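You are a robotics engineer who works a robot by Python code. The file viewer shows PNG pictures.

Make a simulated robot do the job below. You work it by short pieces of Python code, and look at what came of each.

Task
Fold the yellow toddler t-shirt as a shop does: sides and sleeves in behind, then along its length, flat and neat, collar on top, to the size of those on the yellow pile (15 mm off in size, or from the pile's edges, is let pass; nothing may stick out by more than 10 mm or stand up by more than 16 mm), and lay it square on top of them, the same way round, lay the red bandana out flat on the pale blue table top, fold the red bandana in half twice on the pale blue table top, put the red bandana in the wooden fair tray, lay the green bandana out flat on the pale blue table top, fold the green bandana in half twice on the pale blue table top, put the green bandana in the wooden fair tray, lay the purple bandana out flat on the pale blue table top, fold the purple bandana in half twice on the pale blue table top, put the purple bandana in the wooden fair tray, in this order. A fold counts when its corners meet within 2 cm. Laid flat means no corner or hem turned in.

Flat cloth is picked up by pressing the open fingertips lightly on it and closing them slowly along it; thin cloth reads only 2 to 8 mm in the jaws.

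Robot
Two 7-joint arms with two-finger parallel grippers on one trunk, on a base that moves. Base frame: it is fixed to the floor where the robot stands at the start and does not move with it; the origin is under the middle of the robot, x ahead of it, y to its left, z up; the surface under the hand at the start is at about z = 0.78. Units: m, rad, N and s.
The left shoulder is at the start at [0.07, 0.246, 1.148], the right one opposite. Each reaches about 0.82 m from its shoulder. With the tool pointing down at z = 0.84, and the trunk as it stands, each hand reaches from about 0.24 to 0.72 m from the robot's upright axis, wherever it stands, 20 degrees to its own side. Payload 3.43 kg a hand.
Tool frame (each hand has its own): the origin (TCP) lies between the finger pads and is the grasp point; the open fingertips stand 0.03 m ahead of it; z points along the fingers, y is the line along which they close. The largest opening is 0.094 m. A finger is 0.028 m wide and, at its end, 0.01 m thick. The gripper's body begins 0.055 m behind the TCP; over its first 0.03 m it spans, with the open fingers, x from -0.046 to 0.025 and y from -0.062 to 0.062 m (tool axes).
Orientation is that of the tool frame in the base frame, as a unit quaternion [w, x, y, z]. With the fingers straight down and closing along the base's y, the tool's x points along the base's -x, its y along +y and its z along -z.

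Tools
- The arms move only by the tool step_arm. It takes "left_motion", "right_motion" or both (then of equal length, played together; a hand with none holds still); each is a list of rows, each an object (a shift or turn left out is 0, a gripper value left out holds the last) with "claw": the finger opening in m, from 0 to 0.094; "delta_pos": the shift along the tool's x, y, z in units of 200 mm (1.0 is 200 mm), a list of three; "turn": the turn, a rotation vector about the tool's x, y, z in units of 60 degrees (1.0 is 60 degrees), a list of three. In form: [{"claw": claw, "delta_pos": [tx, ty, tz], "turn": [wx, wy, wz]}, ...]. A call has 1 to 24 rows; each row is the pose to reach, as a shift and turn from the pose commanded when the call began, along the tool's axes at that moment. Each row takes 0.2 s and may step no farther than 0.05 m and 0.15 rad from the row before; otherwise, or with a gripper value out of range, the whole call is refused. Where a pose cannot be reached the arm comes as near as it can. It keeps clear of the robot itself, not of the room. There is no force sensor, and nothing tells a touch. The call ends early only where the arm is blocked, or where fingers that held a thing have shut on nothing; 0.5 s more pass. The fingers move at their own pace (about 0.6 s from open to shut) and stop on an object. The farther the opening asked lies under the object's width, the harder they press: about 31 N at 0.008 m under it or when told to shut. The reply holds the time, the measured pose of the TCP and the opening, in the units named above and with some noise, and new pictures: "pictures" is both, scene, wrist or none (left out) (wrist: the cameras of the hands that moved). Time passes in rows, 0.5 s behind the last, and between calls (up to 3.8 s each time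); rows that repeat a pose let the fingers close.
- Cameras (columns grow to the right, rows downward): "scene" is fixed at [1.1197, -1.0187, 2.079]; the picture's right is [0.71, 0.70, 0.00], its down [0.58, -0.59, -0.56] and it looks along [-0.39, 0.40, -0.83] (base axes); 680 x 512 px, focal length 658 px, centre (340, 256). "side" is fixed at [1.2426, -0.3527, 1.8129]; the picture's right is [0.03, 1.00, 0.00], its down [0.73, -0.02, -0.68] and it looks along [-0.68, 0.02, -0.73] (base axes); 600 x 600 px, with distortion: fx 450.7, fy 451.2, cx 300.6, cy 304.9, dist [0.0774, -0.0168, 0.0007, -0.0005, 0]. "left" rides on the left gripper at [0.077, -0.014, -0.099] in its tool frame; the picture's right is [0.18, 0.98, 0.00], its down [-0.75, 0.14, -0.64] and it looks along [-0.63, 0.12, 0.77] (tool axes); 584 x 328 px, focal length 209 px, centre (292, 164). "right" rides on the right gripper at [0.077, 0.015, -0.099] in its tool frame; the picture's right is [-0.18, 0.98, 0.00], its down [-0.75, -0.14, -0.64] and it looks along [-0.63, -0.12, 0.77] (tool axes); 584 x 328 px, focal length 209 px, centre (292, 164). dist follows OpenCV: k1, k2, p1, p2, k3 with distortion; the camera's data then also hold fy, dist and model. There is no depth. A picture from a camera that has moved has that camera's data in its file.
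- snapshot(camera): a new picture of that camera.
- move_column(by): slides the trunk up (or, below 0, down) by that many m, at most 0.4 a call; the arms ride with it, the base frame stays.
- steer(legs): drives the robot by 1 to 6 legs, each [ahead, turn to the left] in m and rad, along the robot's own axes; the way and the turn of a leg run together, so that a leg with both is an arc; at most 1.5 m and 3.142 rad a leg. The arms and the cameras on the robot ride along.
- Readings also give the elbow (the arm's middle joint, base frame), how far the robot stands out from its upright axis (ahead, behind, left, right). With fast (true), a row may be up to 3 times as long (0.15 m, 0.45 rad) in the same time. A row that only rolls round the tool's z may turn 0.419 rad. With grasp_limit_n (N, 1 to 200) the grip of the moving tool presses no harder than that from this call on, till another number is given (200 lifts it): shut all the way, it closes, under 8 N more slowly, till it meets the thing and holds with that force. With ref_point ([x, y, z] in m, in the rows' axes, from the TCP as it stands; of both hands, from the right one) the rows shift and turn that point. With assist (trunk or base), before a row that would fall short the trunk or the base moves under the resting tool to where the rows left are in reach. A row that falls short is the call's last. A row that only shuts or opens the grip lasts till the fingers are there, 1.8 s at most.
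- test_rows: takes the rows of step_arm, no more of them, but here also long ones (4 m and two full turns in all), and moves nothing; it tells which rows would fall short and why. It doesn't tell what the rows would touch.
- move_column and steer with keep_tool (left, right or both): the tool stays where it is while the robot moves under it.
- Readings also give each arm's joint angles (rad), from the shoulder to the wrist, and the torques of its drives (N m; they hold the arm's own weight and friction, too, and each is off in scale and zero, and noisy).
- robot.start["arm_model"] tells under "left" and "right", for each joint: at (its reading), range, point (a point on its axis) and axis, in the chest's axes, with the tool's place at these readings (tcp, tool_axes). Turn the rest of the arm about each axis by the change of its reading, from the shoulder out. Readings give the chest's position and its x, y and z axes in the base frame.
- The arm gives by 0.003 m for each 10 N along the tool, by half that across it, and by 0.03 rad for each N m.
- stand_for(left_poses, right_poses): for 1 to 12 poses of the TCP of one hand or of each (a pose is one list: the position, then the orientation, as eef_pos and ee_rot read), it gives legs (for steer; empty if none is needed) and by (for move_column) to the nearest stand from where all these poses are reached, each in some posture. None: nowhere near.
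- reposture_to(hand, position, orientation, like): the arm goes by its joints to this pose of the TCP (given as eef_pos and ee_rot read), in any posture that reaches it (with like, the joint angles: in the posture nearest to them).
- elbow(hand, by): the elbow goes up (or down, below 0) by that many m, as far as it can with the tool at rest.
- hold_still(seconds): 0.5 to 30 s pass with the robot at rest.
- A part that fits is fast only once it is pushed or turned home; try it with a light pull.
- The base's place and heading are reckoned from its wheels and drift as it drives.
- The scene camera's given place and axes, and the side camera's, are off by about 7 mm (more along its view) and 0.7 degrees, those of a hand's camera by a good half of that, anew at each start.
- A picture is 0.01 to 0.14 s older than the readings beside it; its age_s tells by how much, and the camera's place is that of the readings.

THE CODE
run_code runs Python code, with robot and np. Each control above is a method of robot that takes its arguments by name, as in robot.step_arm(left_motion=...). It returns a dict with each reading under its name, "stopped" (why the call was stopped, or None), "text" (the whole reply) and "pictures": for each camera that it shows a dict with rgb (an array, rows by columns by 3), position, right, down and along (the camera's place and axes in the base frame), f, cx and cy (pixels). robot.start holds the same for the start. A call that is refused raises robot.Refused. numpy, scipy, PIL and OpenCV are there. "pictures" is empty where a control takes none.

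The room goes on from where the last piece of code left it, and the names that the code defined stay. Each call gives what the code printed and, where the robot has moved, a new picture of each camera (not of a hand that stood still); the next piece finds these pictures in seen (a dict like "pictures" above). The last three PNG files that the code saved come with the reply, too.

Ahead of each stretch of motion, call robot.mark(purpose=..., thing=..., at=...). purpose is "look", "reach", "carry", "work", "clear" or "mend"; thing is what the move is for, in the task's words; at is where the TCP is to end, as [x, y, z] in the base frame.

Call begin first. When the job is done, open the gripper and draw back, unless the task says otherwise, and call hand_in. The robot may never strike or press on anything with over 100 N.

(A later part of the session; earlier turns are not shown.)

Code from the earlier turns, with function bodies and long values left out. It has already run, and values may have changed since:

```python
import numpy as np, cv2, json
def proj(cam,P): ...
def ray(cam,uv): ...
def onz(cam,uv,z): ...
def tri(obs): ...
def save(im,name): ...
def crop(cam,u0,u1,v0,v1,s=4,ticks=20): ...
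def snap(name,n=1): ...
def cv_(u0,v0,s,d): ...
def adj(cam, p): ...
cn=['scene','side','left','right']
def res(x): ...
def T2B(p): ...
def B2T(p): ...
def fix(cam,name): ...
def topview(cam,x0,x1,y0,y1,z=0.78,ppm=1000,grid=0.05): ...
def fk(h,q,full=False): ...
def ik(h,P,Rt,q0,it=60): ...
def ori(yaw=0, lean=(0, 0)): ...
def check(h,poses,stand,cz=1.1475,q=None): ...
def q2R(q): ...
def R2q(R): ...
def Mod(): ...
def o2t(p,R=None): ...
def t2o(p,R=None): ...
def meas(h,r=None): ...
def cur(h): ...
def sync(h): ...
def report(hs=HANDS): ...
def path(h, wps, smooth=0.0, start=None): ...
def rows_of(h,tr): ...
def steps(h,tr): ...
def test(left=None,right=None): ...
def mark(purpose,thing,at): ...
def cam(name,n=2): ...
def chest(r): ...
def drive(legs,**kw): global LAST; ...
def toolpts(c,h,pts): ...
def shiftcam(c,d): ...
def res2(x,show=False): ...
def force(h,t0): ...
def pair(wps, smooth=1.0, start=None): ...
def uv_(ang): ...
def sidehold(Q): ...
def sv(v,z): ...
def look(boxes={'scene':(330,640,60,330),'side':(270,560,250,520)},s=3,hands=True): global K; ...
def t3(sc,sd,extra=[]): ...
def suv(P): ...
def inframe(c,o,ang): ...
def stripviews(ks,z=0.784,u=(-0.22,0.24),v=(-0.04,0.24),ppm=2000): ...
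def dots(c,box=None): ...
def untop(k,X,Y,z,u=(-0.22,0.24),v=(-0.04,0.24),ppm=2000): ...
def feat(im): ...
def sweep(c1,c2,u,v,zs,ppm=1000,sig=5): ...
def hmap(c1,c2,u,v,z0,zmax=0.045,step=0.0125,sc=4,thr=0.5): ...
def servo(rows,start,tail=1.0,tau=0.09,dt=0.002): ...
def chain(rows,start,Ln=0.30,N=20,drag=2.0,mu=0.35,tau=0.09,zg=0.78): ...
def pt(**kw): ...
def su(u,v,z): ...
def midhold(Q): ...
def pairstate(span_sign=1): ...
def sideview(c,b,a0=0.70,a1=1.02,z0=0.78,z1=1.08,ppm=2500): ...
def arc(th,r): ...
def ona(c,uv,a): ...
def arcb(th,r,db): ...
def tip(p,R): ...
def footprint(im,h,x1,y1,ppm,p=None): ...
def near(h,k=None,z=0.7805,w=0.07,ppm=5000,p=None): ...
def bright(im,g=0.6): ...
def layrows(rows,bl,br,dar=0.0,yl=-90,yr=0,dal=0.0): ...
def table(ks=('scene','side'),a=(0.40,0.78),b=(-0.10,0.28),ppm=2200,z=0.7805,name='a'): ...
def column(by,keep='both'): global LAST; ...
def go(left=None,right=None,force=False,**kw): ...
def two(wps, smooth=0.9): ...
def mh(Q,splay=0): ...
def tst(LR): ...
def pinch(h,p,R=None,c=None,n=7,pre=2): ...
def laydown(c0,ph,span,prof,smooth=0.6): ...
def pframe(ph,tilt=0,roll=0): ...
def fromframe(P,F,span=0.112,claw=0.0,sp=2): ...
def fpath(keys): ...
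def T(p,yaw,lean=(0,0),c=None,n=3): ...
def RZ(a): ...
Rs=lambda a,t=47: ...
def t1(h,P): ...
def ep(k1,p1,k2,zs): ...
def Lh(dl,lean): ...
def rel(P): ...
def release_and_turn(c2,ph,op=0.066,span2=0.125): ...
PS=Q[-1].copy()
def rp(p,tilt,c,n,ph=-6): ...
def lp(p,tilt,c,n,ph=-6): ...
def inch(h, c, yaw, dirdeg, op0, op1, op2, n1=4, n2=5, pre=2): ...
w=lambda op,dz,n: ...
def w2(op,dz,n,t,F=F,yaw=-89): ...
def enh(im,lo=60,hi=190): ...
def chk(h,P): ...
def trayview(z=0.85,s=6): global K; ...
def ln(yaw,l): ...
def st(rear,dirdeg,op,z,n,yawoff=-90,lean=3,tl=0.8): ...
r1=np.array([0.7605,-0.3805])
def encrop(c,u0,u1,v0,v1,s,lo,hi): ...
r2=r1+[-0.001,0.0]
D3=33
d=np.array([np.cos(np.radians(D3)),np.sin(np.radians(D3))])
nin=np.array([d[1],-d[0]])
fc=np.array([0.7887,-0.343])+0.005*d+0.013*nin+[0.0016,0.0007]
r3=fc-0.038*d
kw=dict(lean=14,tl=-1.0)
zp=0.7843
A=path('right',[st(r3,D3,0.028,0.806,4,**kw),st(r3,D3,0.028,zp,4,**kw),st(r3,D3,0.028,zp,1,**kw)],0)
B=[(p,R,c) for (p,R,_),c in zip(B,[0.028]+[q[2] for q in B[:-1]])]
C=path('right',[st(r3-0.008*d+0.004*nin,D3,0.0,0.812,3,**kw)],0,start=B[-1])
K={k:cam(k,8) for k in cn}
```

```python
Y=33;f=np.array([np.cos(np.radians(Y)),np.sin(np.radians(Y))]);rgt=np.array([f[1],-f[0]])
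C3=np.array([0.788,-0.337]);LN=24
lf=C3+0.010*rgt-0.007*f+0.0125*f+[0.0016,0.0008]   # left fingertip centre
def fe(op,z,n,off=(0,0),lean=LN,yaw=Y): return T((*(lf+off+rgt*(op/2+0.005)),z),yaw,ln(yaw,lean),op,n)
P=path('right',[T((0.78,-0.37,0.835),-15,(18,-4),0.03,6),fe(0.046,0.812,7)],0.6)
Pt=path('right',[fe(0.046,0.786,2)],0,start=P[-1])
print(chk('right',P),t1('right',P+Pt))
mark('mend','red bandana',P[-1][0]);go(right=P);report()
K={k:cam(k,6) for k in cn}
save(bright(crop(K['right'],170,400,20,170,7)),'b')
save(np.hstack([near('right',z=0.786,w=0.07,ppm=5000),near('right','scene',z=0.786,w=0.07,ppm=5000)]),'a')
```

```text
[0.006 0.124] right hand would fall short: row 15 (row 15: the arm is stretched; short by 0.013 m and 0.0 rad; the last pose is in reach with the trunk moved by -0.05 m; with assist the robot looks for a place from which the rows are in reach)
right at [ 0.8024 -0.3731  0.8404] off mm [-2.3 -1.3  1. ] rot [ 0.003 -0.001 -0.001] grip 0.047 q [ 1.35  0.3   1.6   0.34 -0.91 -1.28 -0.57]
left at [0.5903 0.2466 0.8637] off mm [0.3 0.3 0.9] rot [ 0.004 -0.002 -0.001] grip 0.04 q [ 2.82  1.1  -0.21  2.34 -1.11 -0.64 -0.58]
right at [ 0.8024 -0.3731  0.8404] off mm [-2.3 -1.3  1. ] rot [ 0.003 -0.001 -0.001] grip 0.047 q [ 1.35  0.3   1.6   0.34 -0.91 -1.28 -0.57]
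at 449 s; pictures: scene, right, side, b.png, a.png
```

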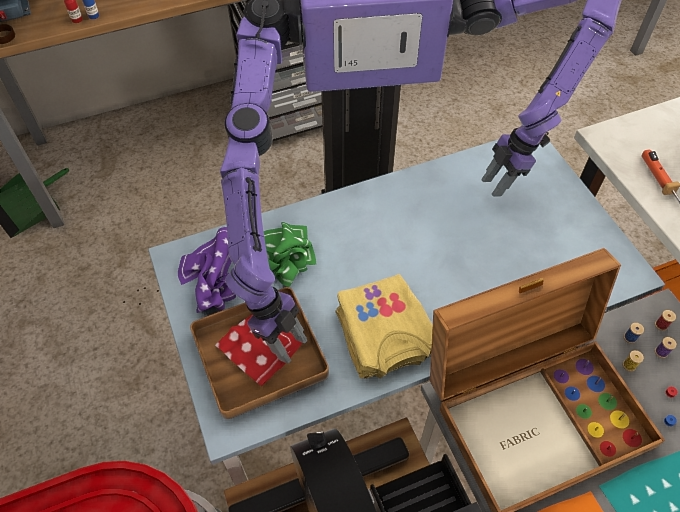

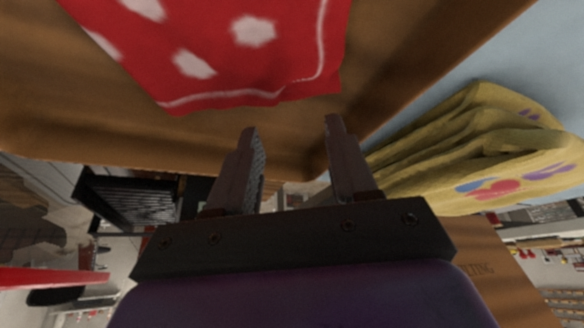

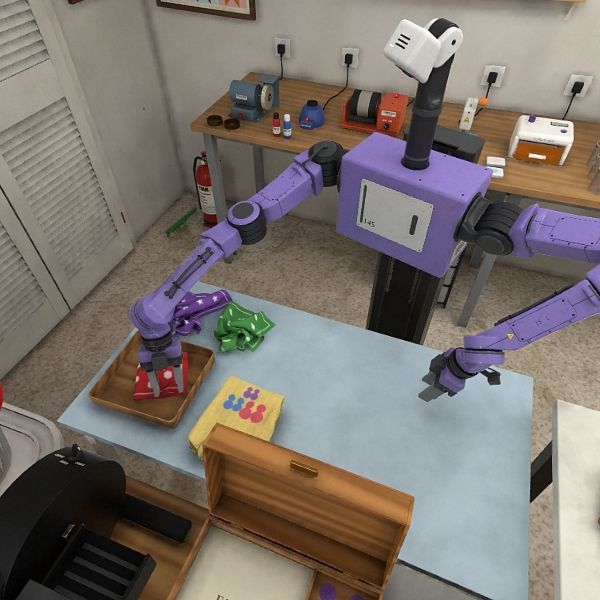

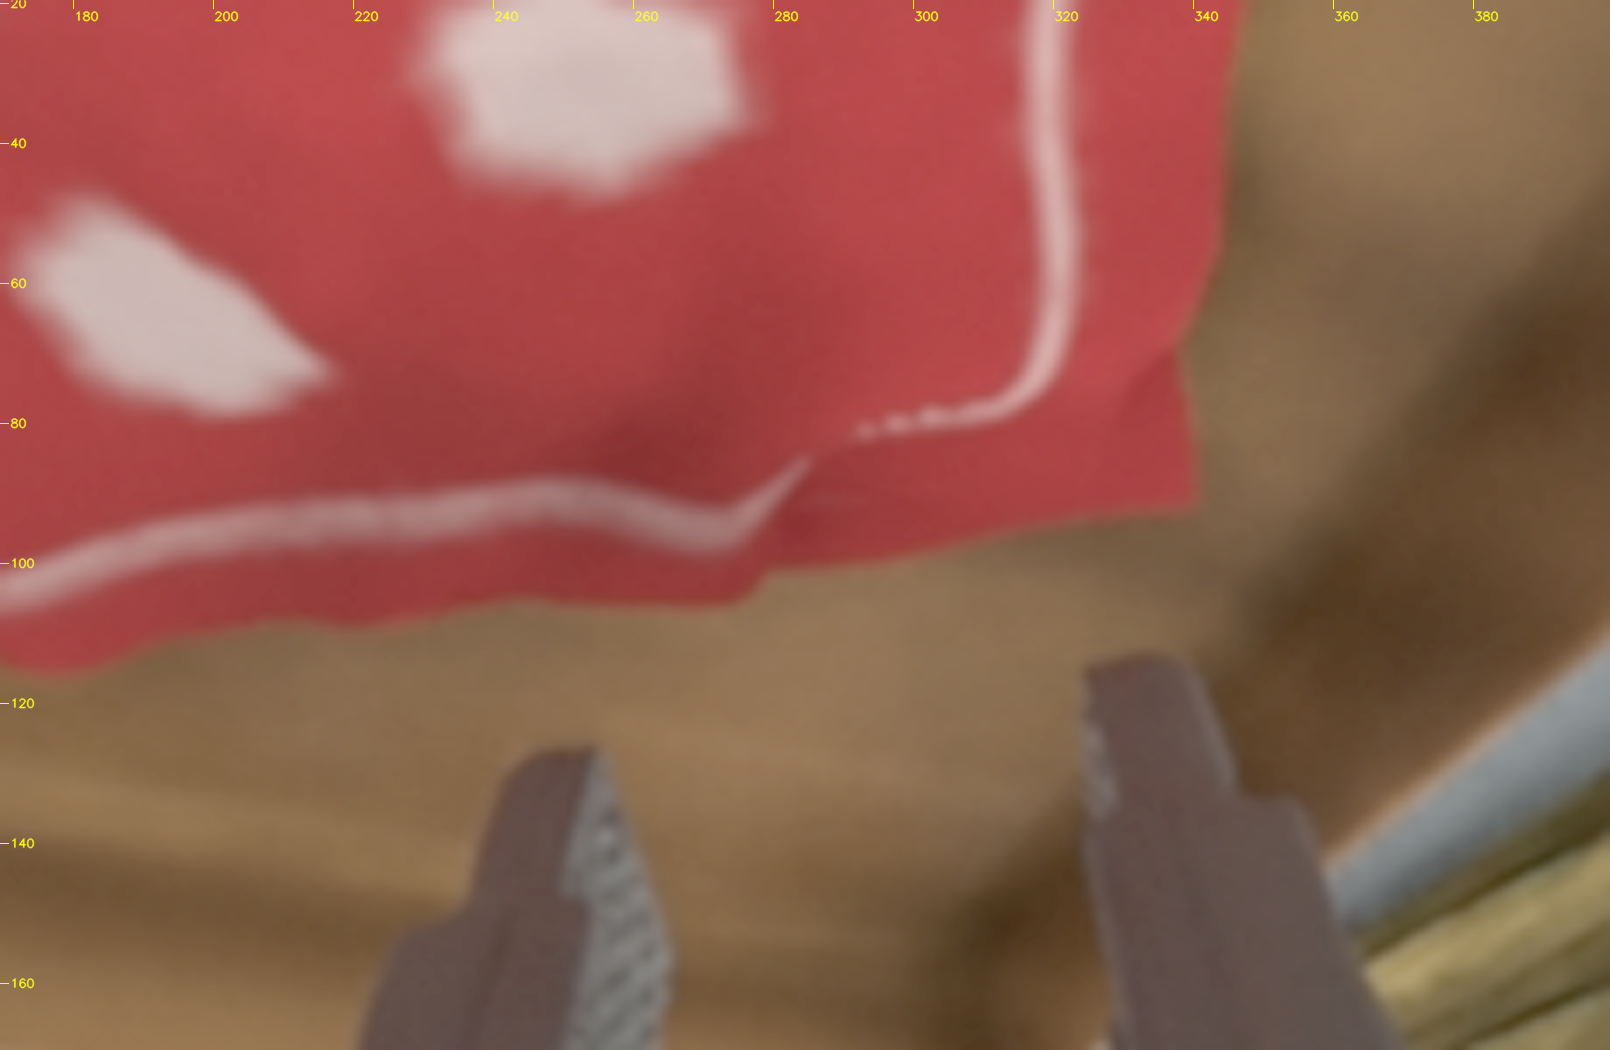

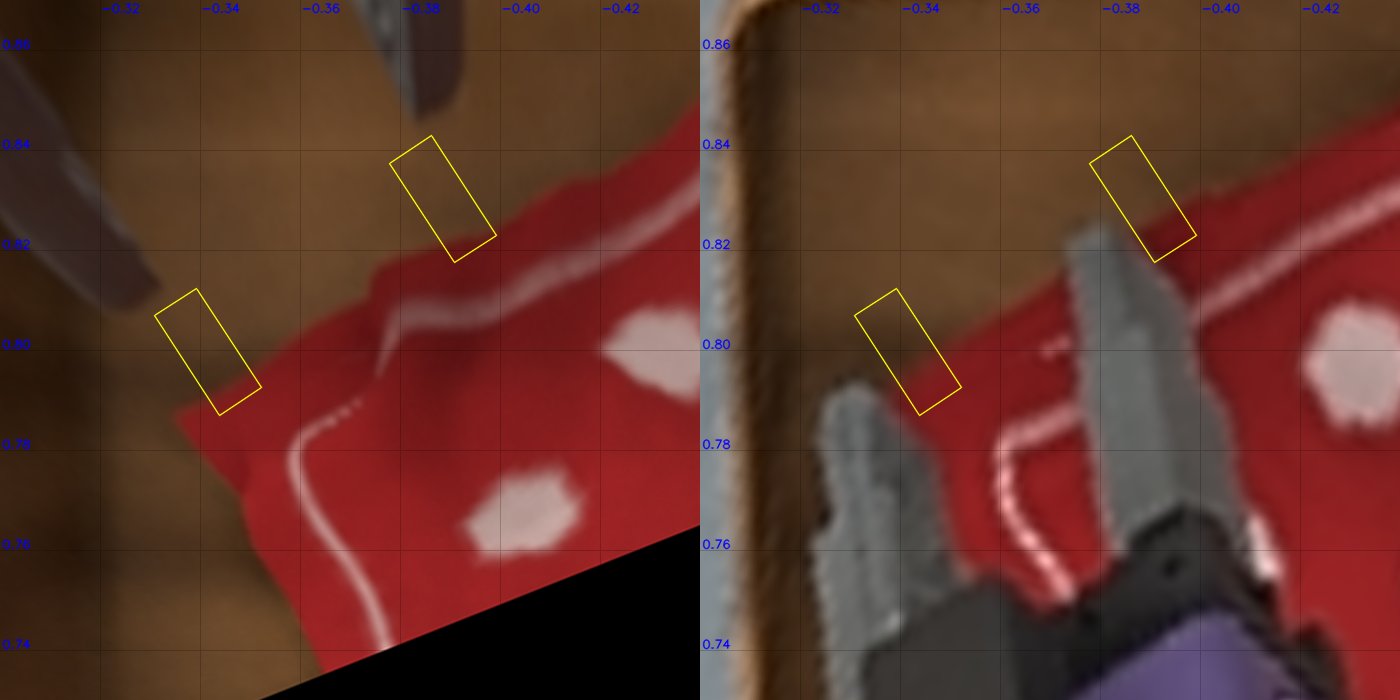

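```python
LN=33;lf=np.array([0.787,-0.336])+0.010*rgt-0.0075*f+0.0135*np.cos(np.radians(LN))*f+[0.0022,0.0012]
zp=0.785+0.0135*np.sin(np.radians(LN))-0.0036
A=path('right',[fe(0.046,0.805,2,lean=LN),fe(0.046,zp,3,lean=LN),fe(0.046,zp,1,lean=LN)],0)
B=path('right',[fe(0.0,zp,8,lean=LN),fe(0.0,zp,2,lean=LN)],0,start=A[-1]);B=[(p,R,c) for (p,R,_),c in zip(B,[0.046]+[q[2] for q in B[:-1]])]
C=path('right',[fe(0.0,0.826,4,off=-0.022*f+0.008*rgt,lean=LN)],0,start=B[-1])
print(zp,t1('right',A+B+C))
go(right=A+B+C);report()
K={k:cam(k,8) for k in cn}
save(bright(crop(K['right'],170,400,20,170,7)),'b')
table(('scene','side'),a=(0.70,0.87),b=(-0.48,-0.31),ppm=4800,z=0.786)
```

```text
0.7887526269727029 every row is in reach
right at [ 0.7707 -0.3736  0.8523] off mm [-2.1 -0.8  1.1] rot [ 0.001  0.    -0.002] grip 0.0017 q [ 1.31  0.68  1.62  0.94 -0.99 -1.06 -0.48]
left at [0.5902 0.2465 0.8638] off mm [0.2 0.3 1. ] rot [ 0.001 -0.002 -0.001] grip 0.04 q [ 2.82  1.1  -0.21  2.34 -1.1  -0.64 -0.58]
right at [ 0.7707 -0.3736  0.8523] off mm [-2.1 -0.8  1.1] rot [ 0.001  0.    -0.002] grip 0.0017 q [ 1.31  0.68  1.62  0.94 -0.99 -1.06 -0.48]
at 454 s; pictures: scene, right, side, b.png, a.png
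```

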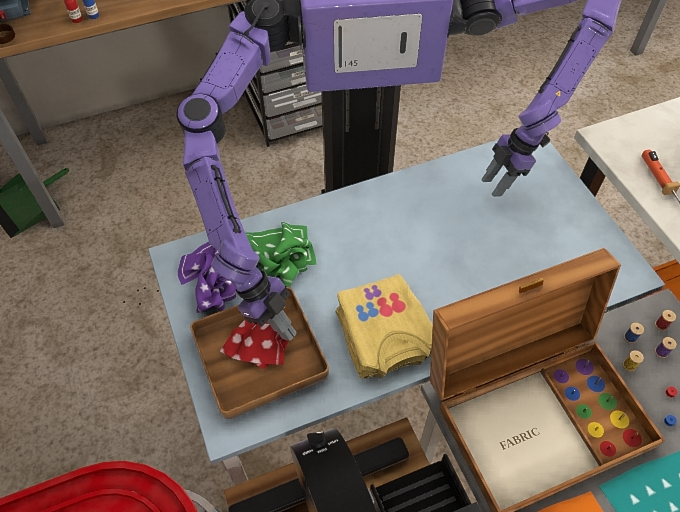

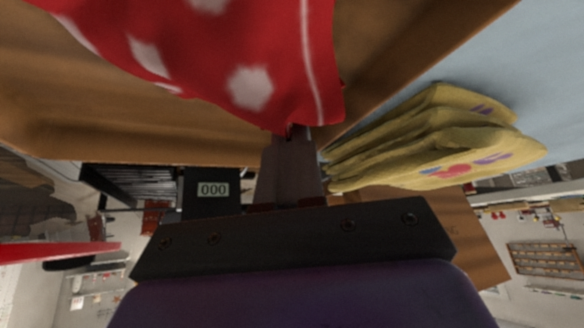

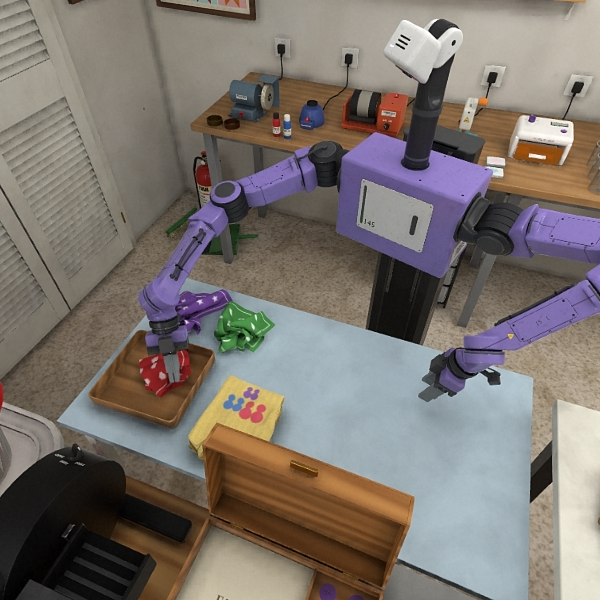

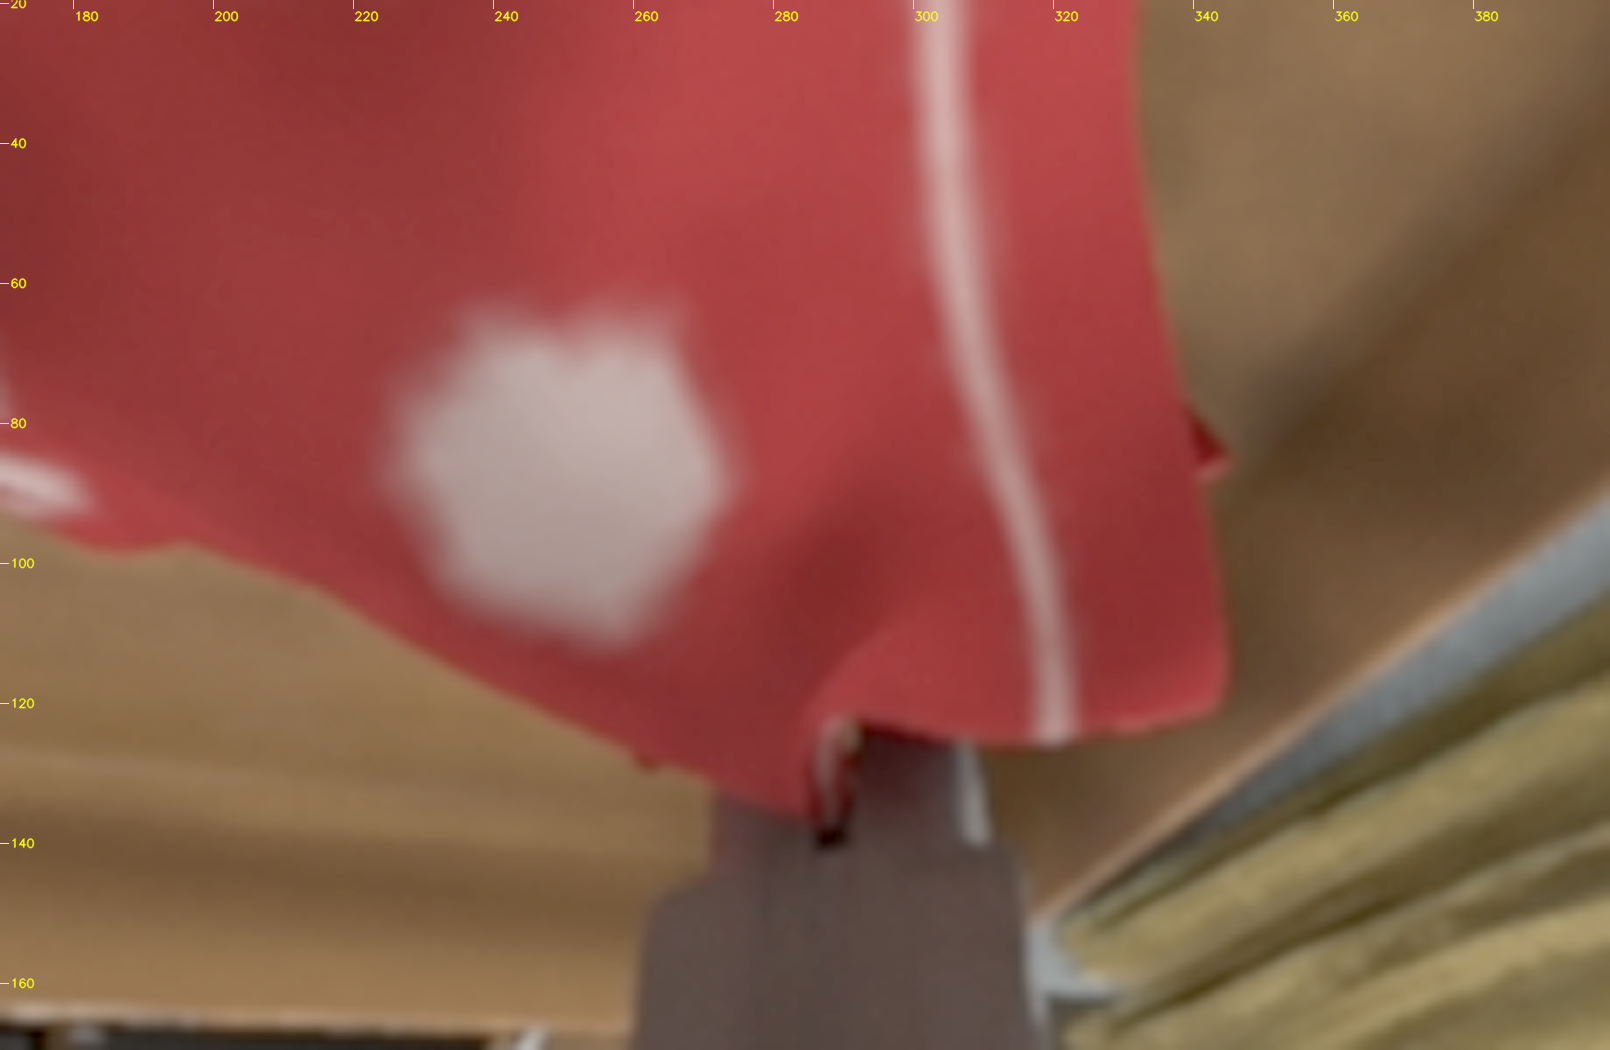

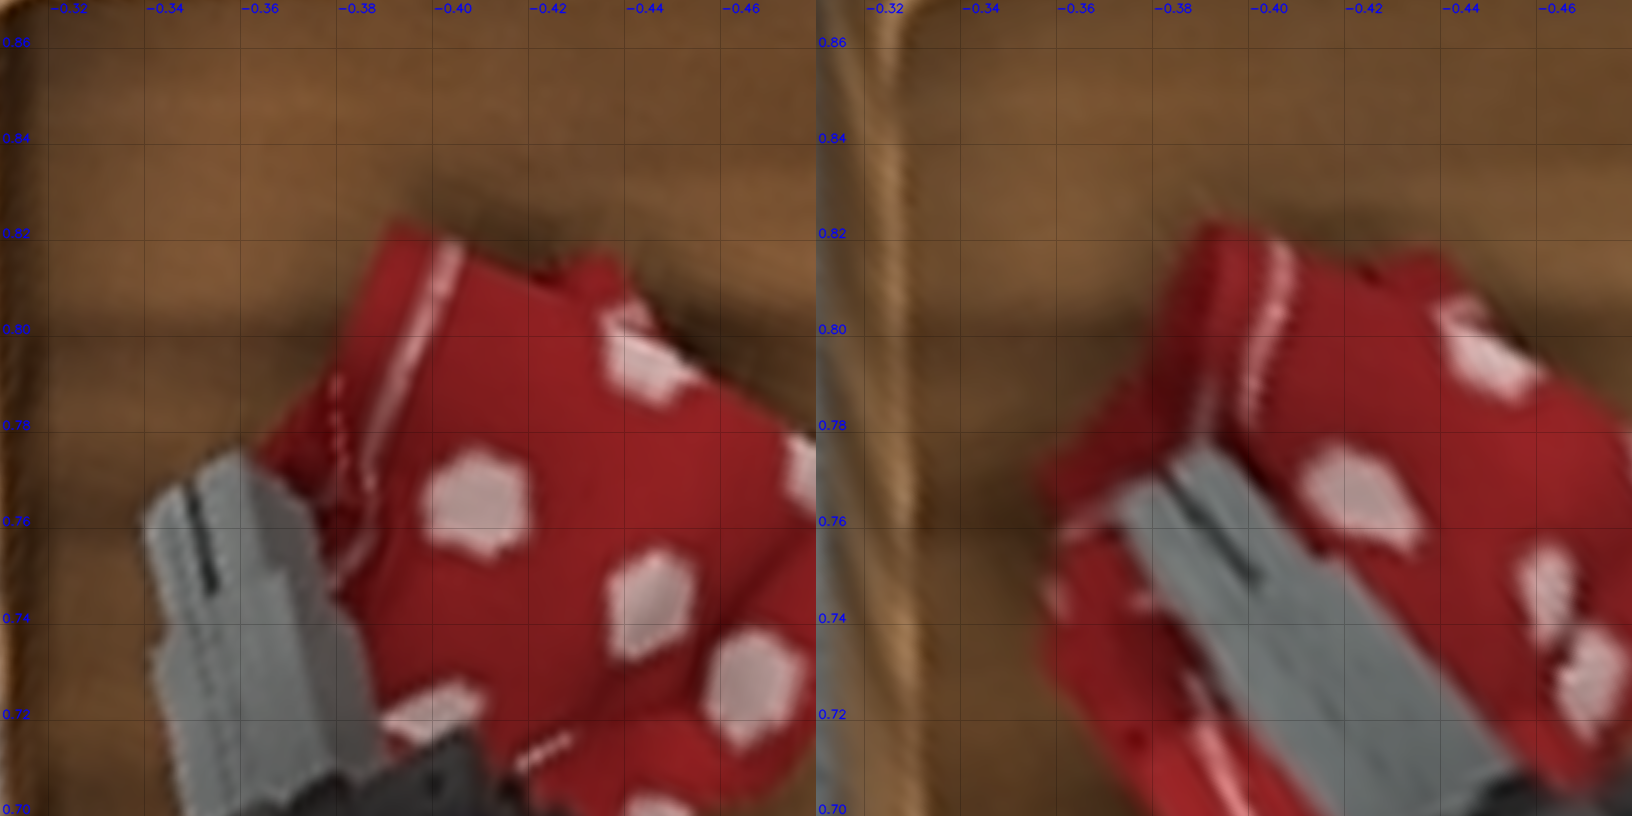

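```python
K={k:cam(k,16) for k in cn}
for z in(0.786,0.795,0.805):print(z,onz(K['right'],(344.5,86),z))
u0,v0=proj(K['side'],[0.785,-0.385,0.795]).astype(int);u1,v1=proj(K['scene'],[0.785,-0.385,0.795]).astype(int)
save(np.hstack([bright(crop(K['side'],u0-34,u0+30,v0-32,v0+28,13),0.5),bright(crop(K['scene'],u1-38,u1+30,v1-32,v1+28,13),0.5)]),'a')
print(proj(K['side'],[0.776,-0.345,0.786]),proj(K['scene'],[0.776,-0.345,0.786]))
```

```text
0.786 [ 0.76889758 -0.31913545  0.786     ]
0.795 [ 0.75996651 -0.32797166  0.795     ]
0.805 [ 0.7500431  -0.33778968  0.805     ]
[186.09420674 387.79774167] [296.56701656 338.60457513]
at 454 s; pictures: a.png
```

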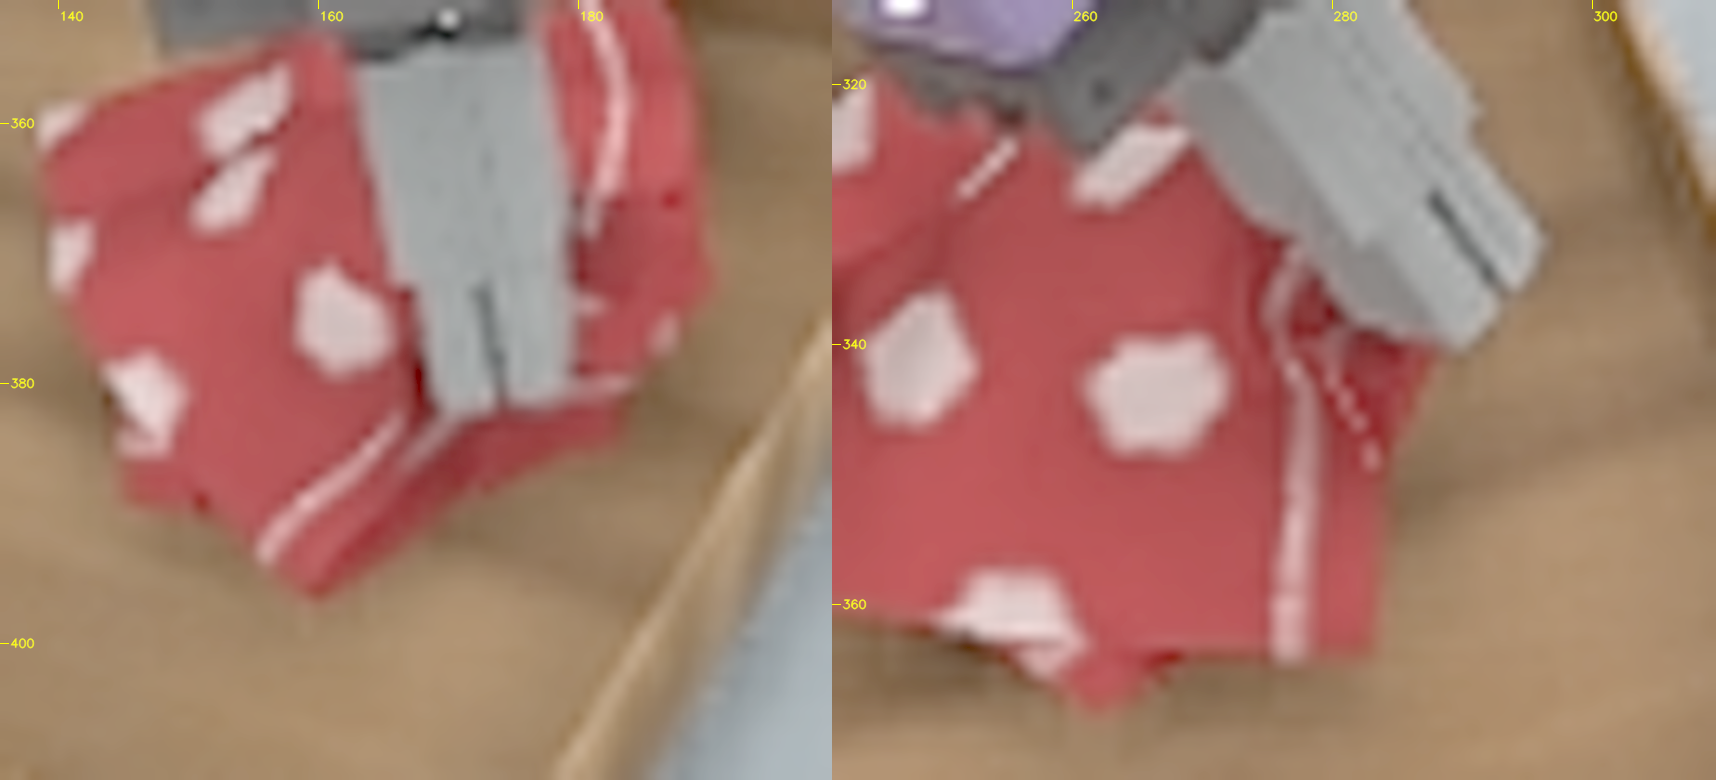

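```python
P=path('right',[fe(0.0,0.868,4,off=-0.062*f+0.022*rgt,lean=20)],0)
print(t1('right',P));go(right=P);report()
K={k:cam(k,12) for k in cn}
table(('scene','side'),a=(0.68,0.87),b=(-0.50,-0.31),ppm=4400,z=0.786)
save(bright(crop(K['right'],140,440,0,170,5)),'b')
```

```text
every row is in reach
right at [ 0.7506 -0.4043  0.8971] off mm [-1.4 -1.2  0.9] rot [ 0.003  0.004 -0.002] grip 0.0017 q [ 1.44  0.67  1.57  0.9  -0.99 -1.39 -0.28]
left at [0.5904 0.2467 0.8636] off mm [0.4 0.5 0.8] rot [ 0.002 -0.001 -0.001] grip 0.04 q [ 2.82  1.1  -0.21  2.34 -1.11 -0.64 -0.58]
right at [ 0.7506 -0.4043  0.8971] off mm [-1.4 -1.2  0.9] rot [ 0.003  0.004 -0.002] grip 0.0017 q [ 1.44  0.67  1.57  0.9  -0.99 -1.39 -0.28]
at 456 s; pictures: scene, right, side, a.png, b.png
```

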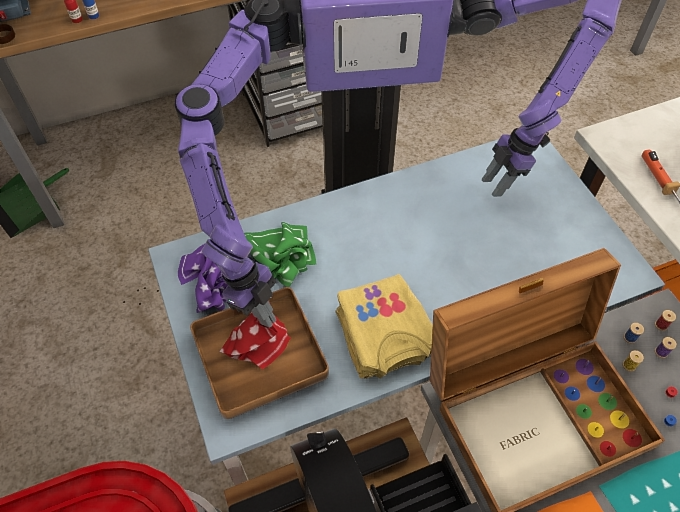

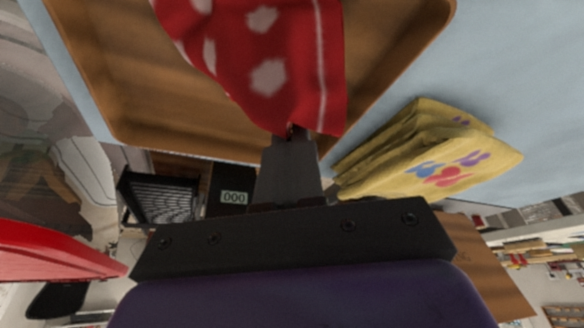

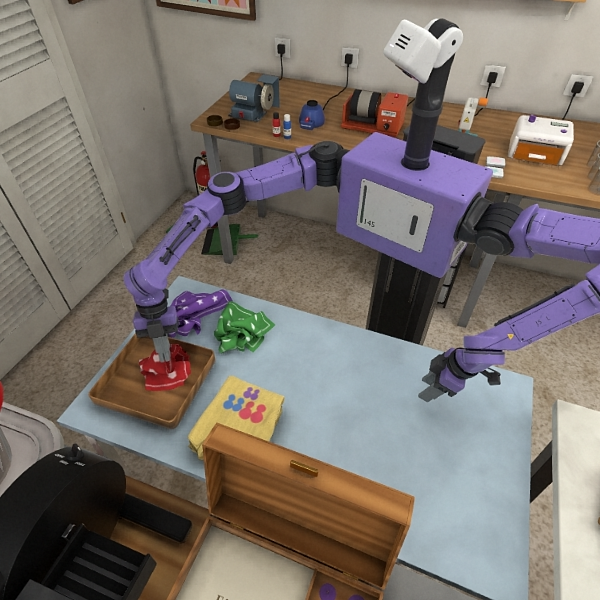

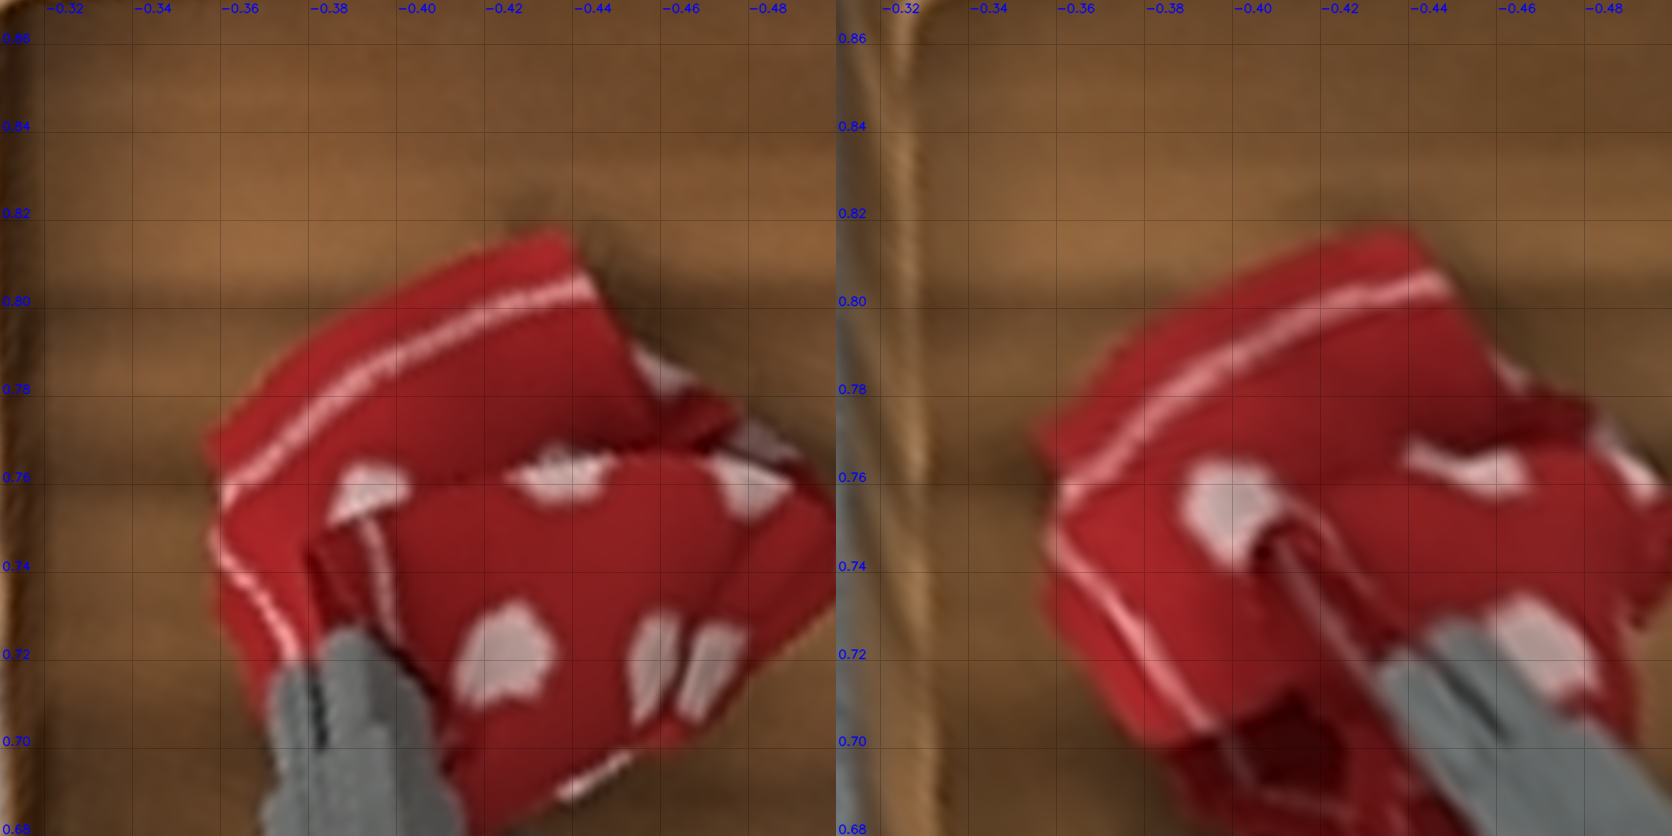

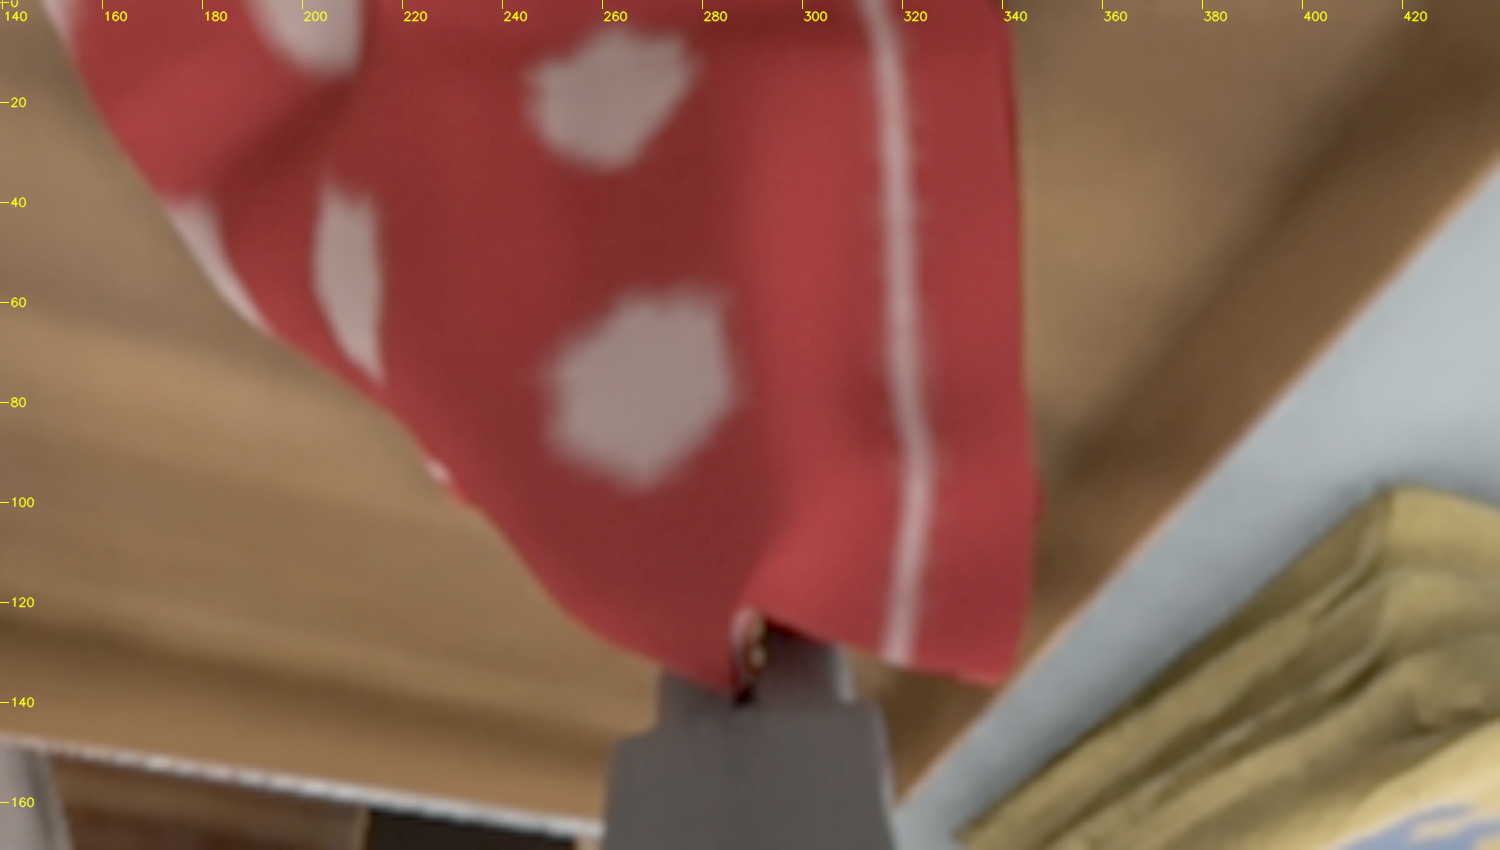

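```python
print(f,rgt,lf,zp,LN,Y)
print(cn,PS)
trayview()
```

```text
[0.83867057 0.54463904] [ 0.54463904 -0.83867057] [ 0.79785183 -0.34110507] 0.7887526269727029 33 33
['scene', 'side', 'left', 'right'] [ 0.5528765   0.05672455  0.797      -6.          0.1126     47.
  0.        ]
at 456 s; pictures: a.png, b.png
```

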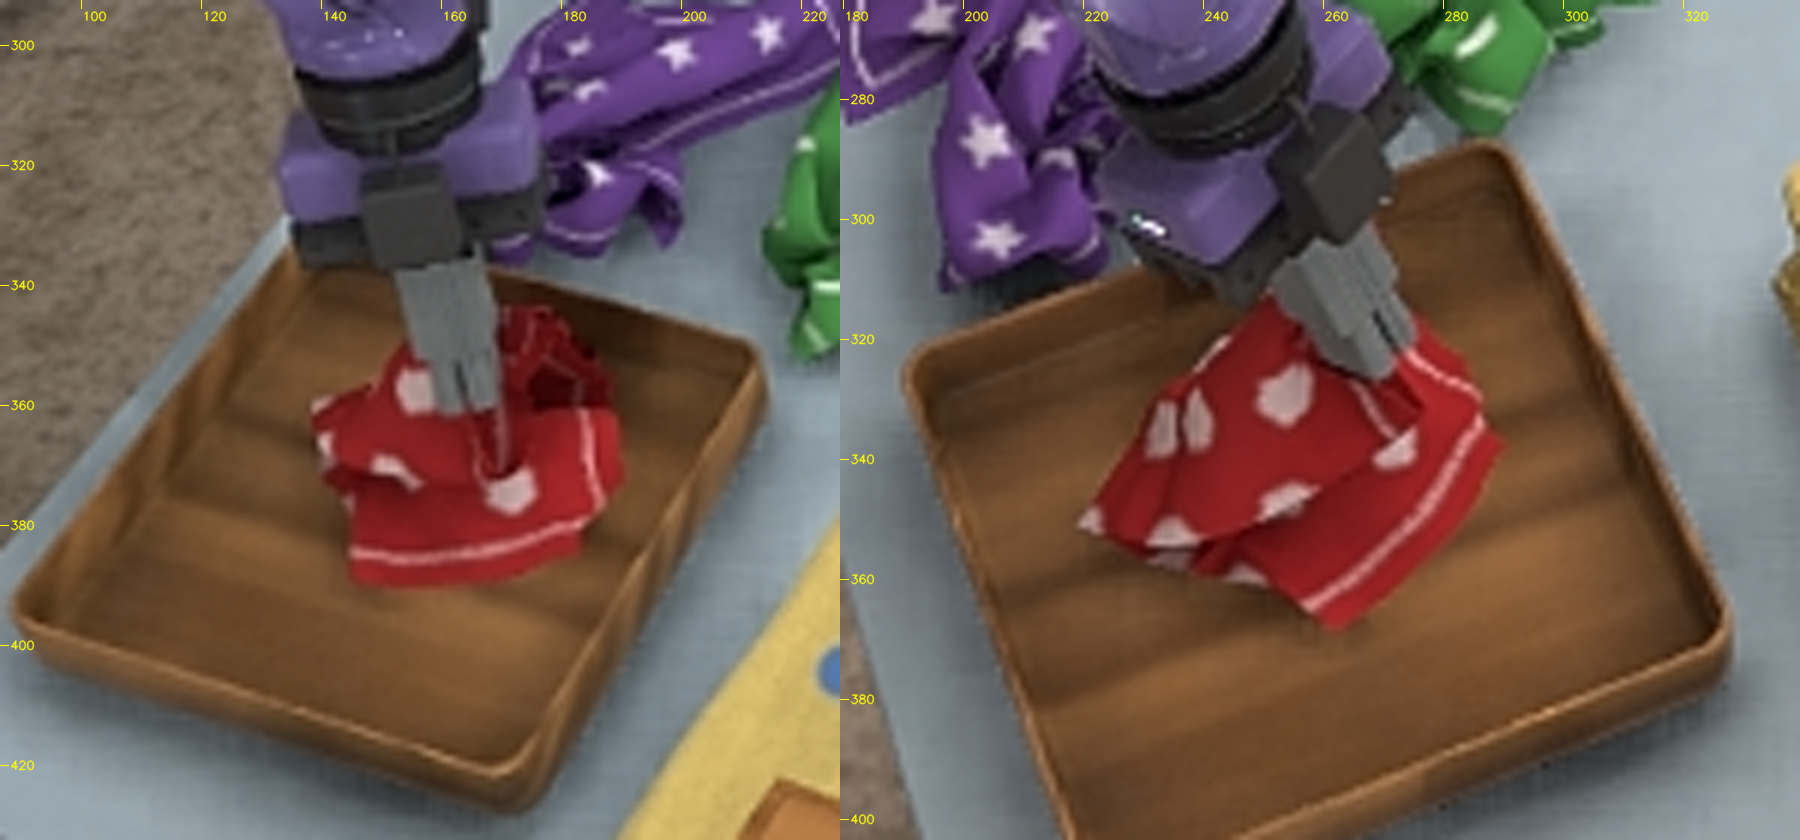

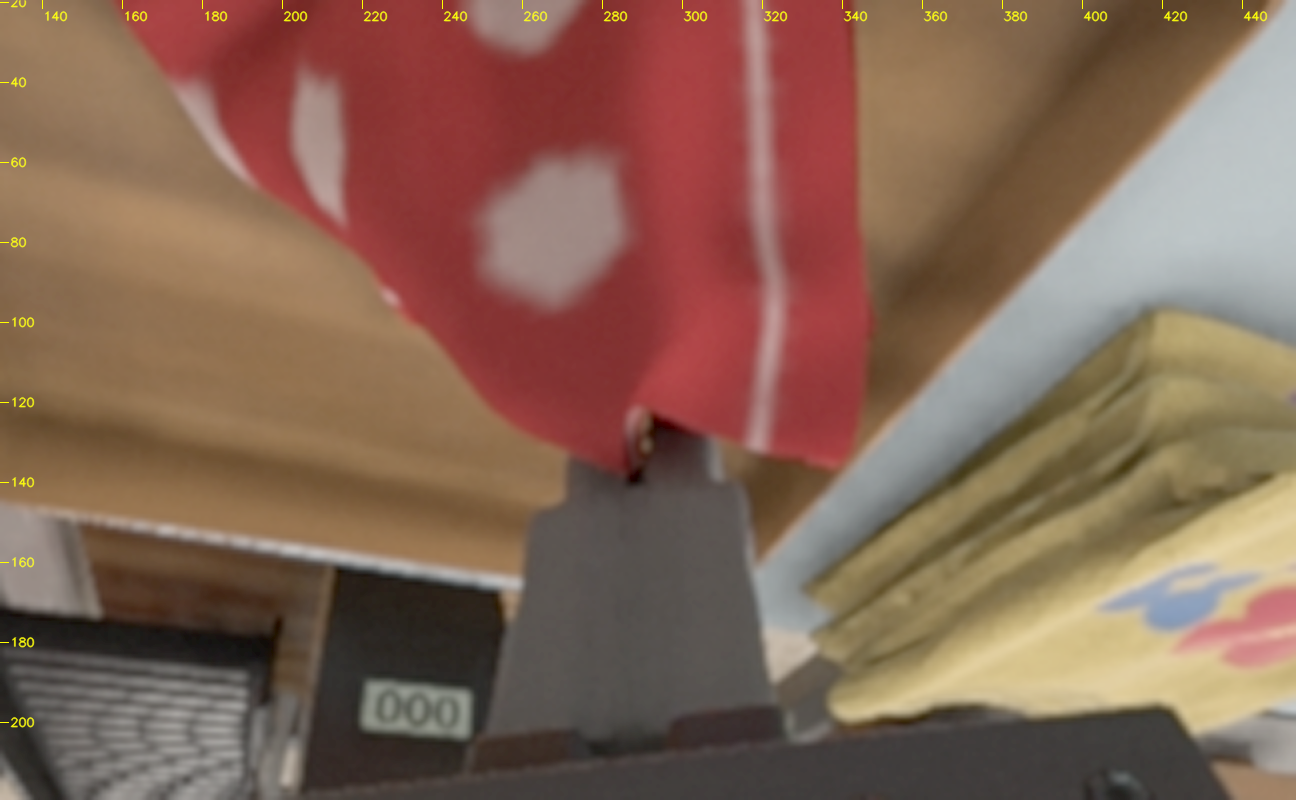

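```python
K={k:cam(k,8) for k in cn}
table(('scene','side'),a=(0.66,0.88),b=(-0.54,-0.31),ppm=3600,z=0.788,name='a')
save(np.hstack([bright(crop(K['side'],132,202,335,400,12,10))[:780],bright(crop(K['scene'],215,295,308,373,12,10))[:780]]),'b')
save(bright(crop(K['right'],0,584,0,328,3)),'c')
```

```text
at 456 s; pictures: a.png, b.png, c.png
```

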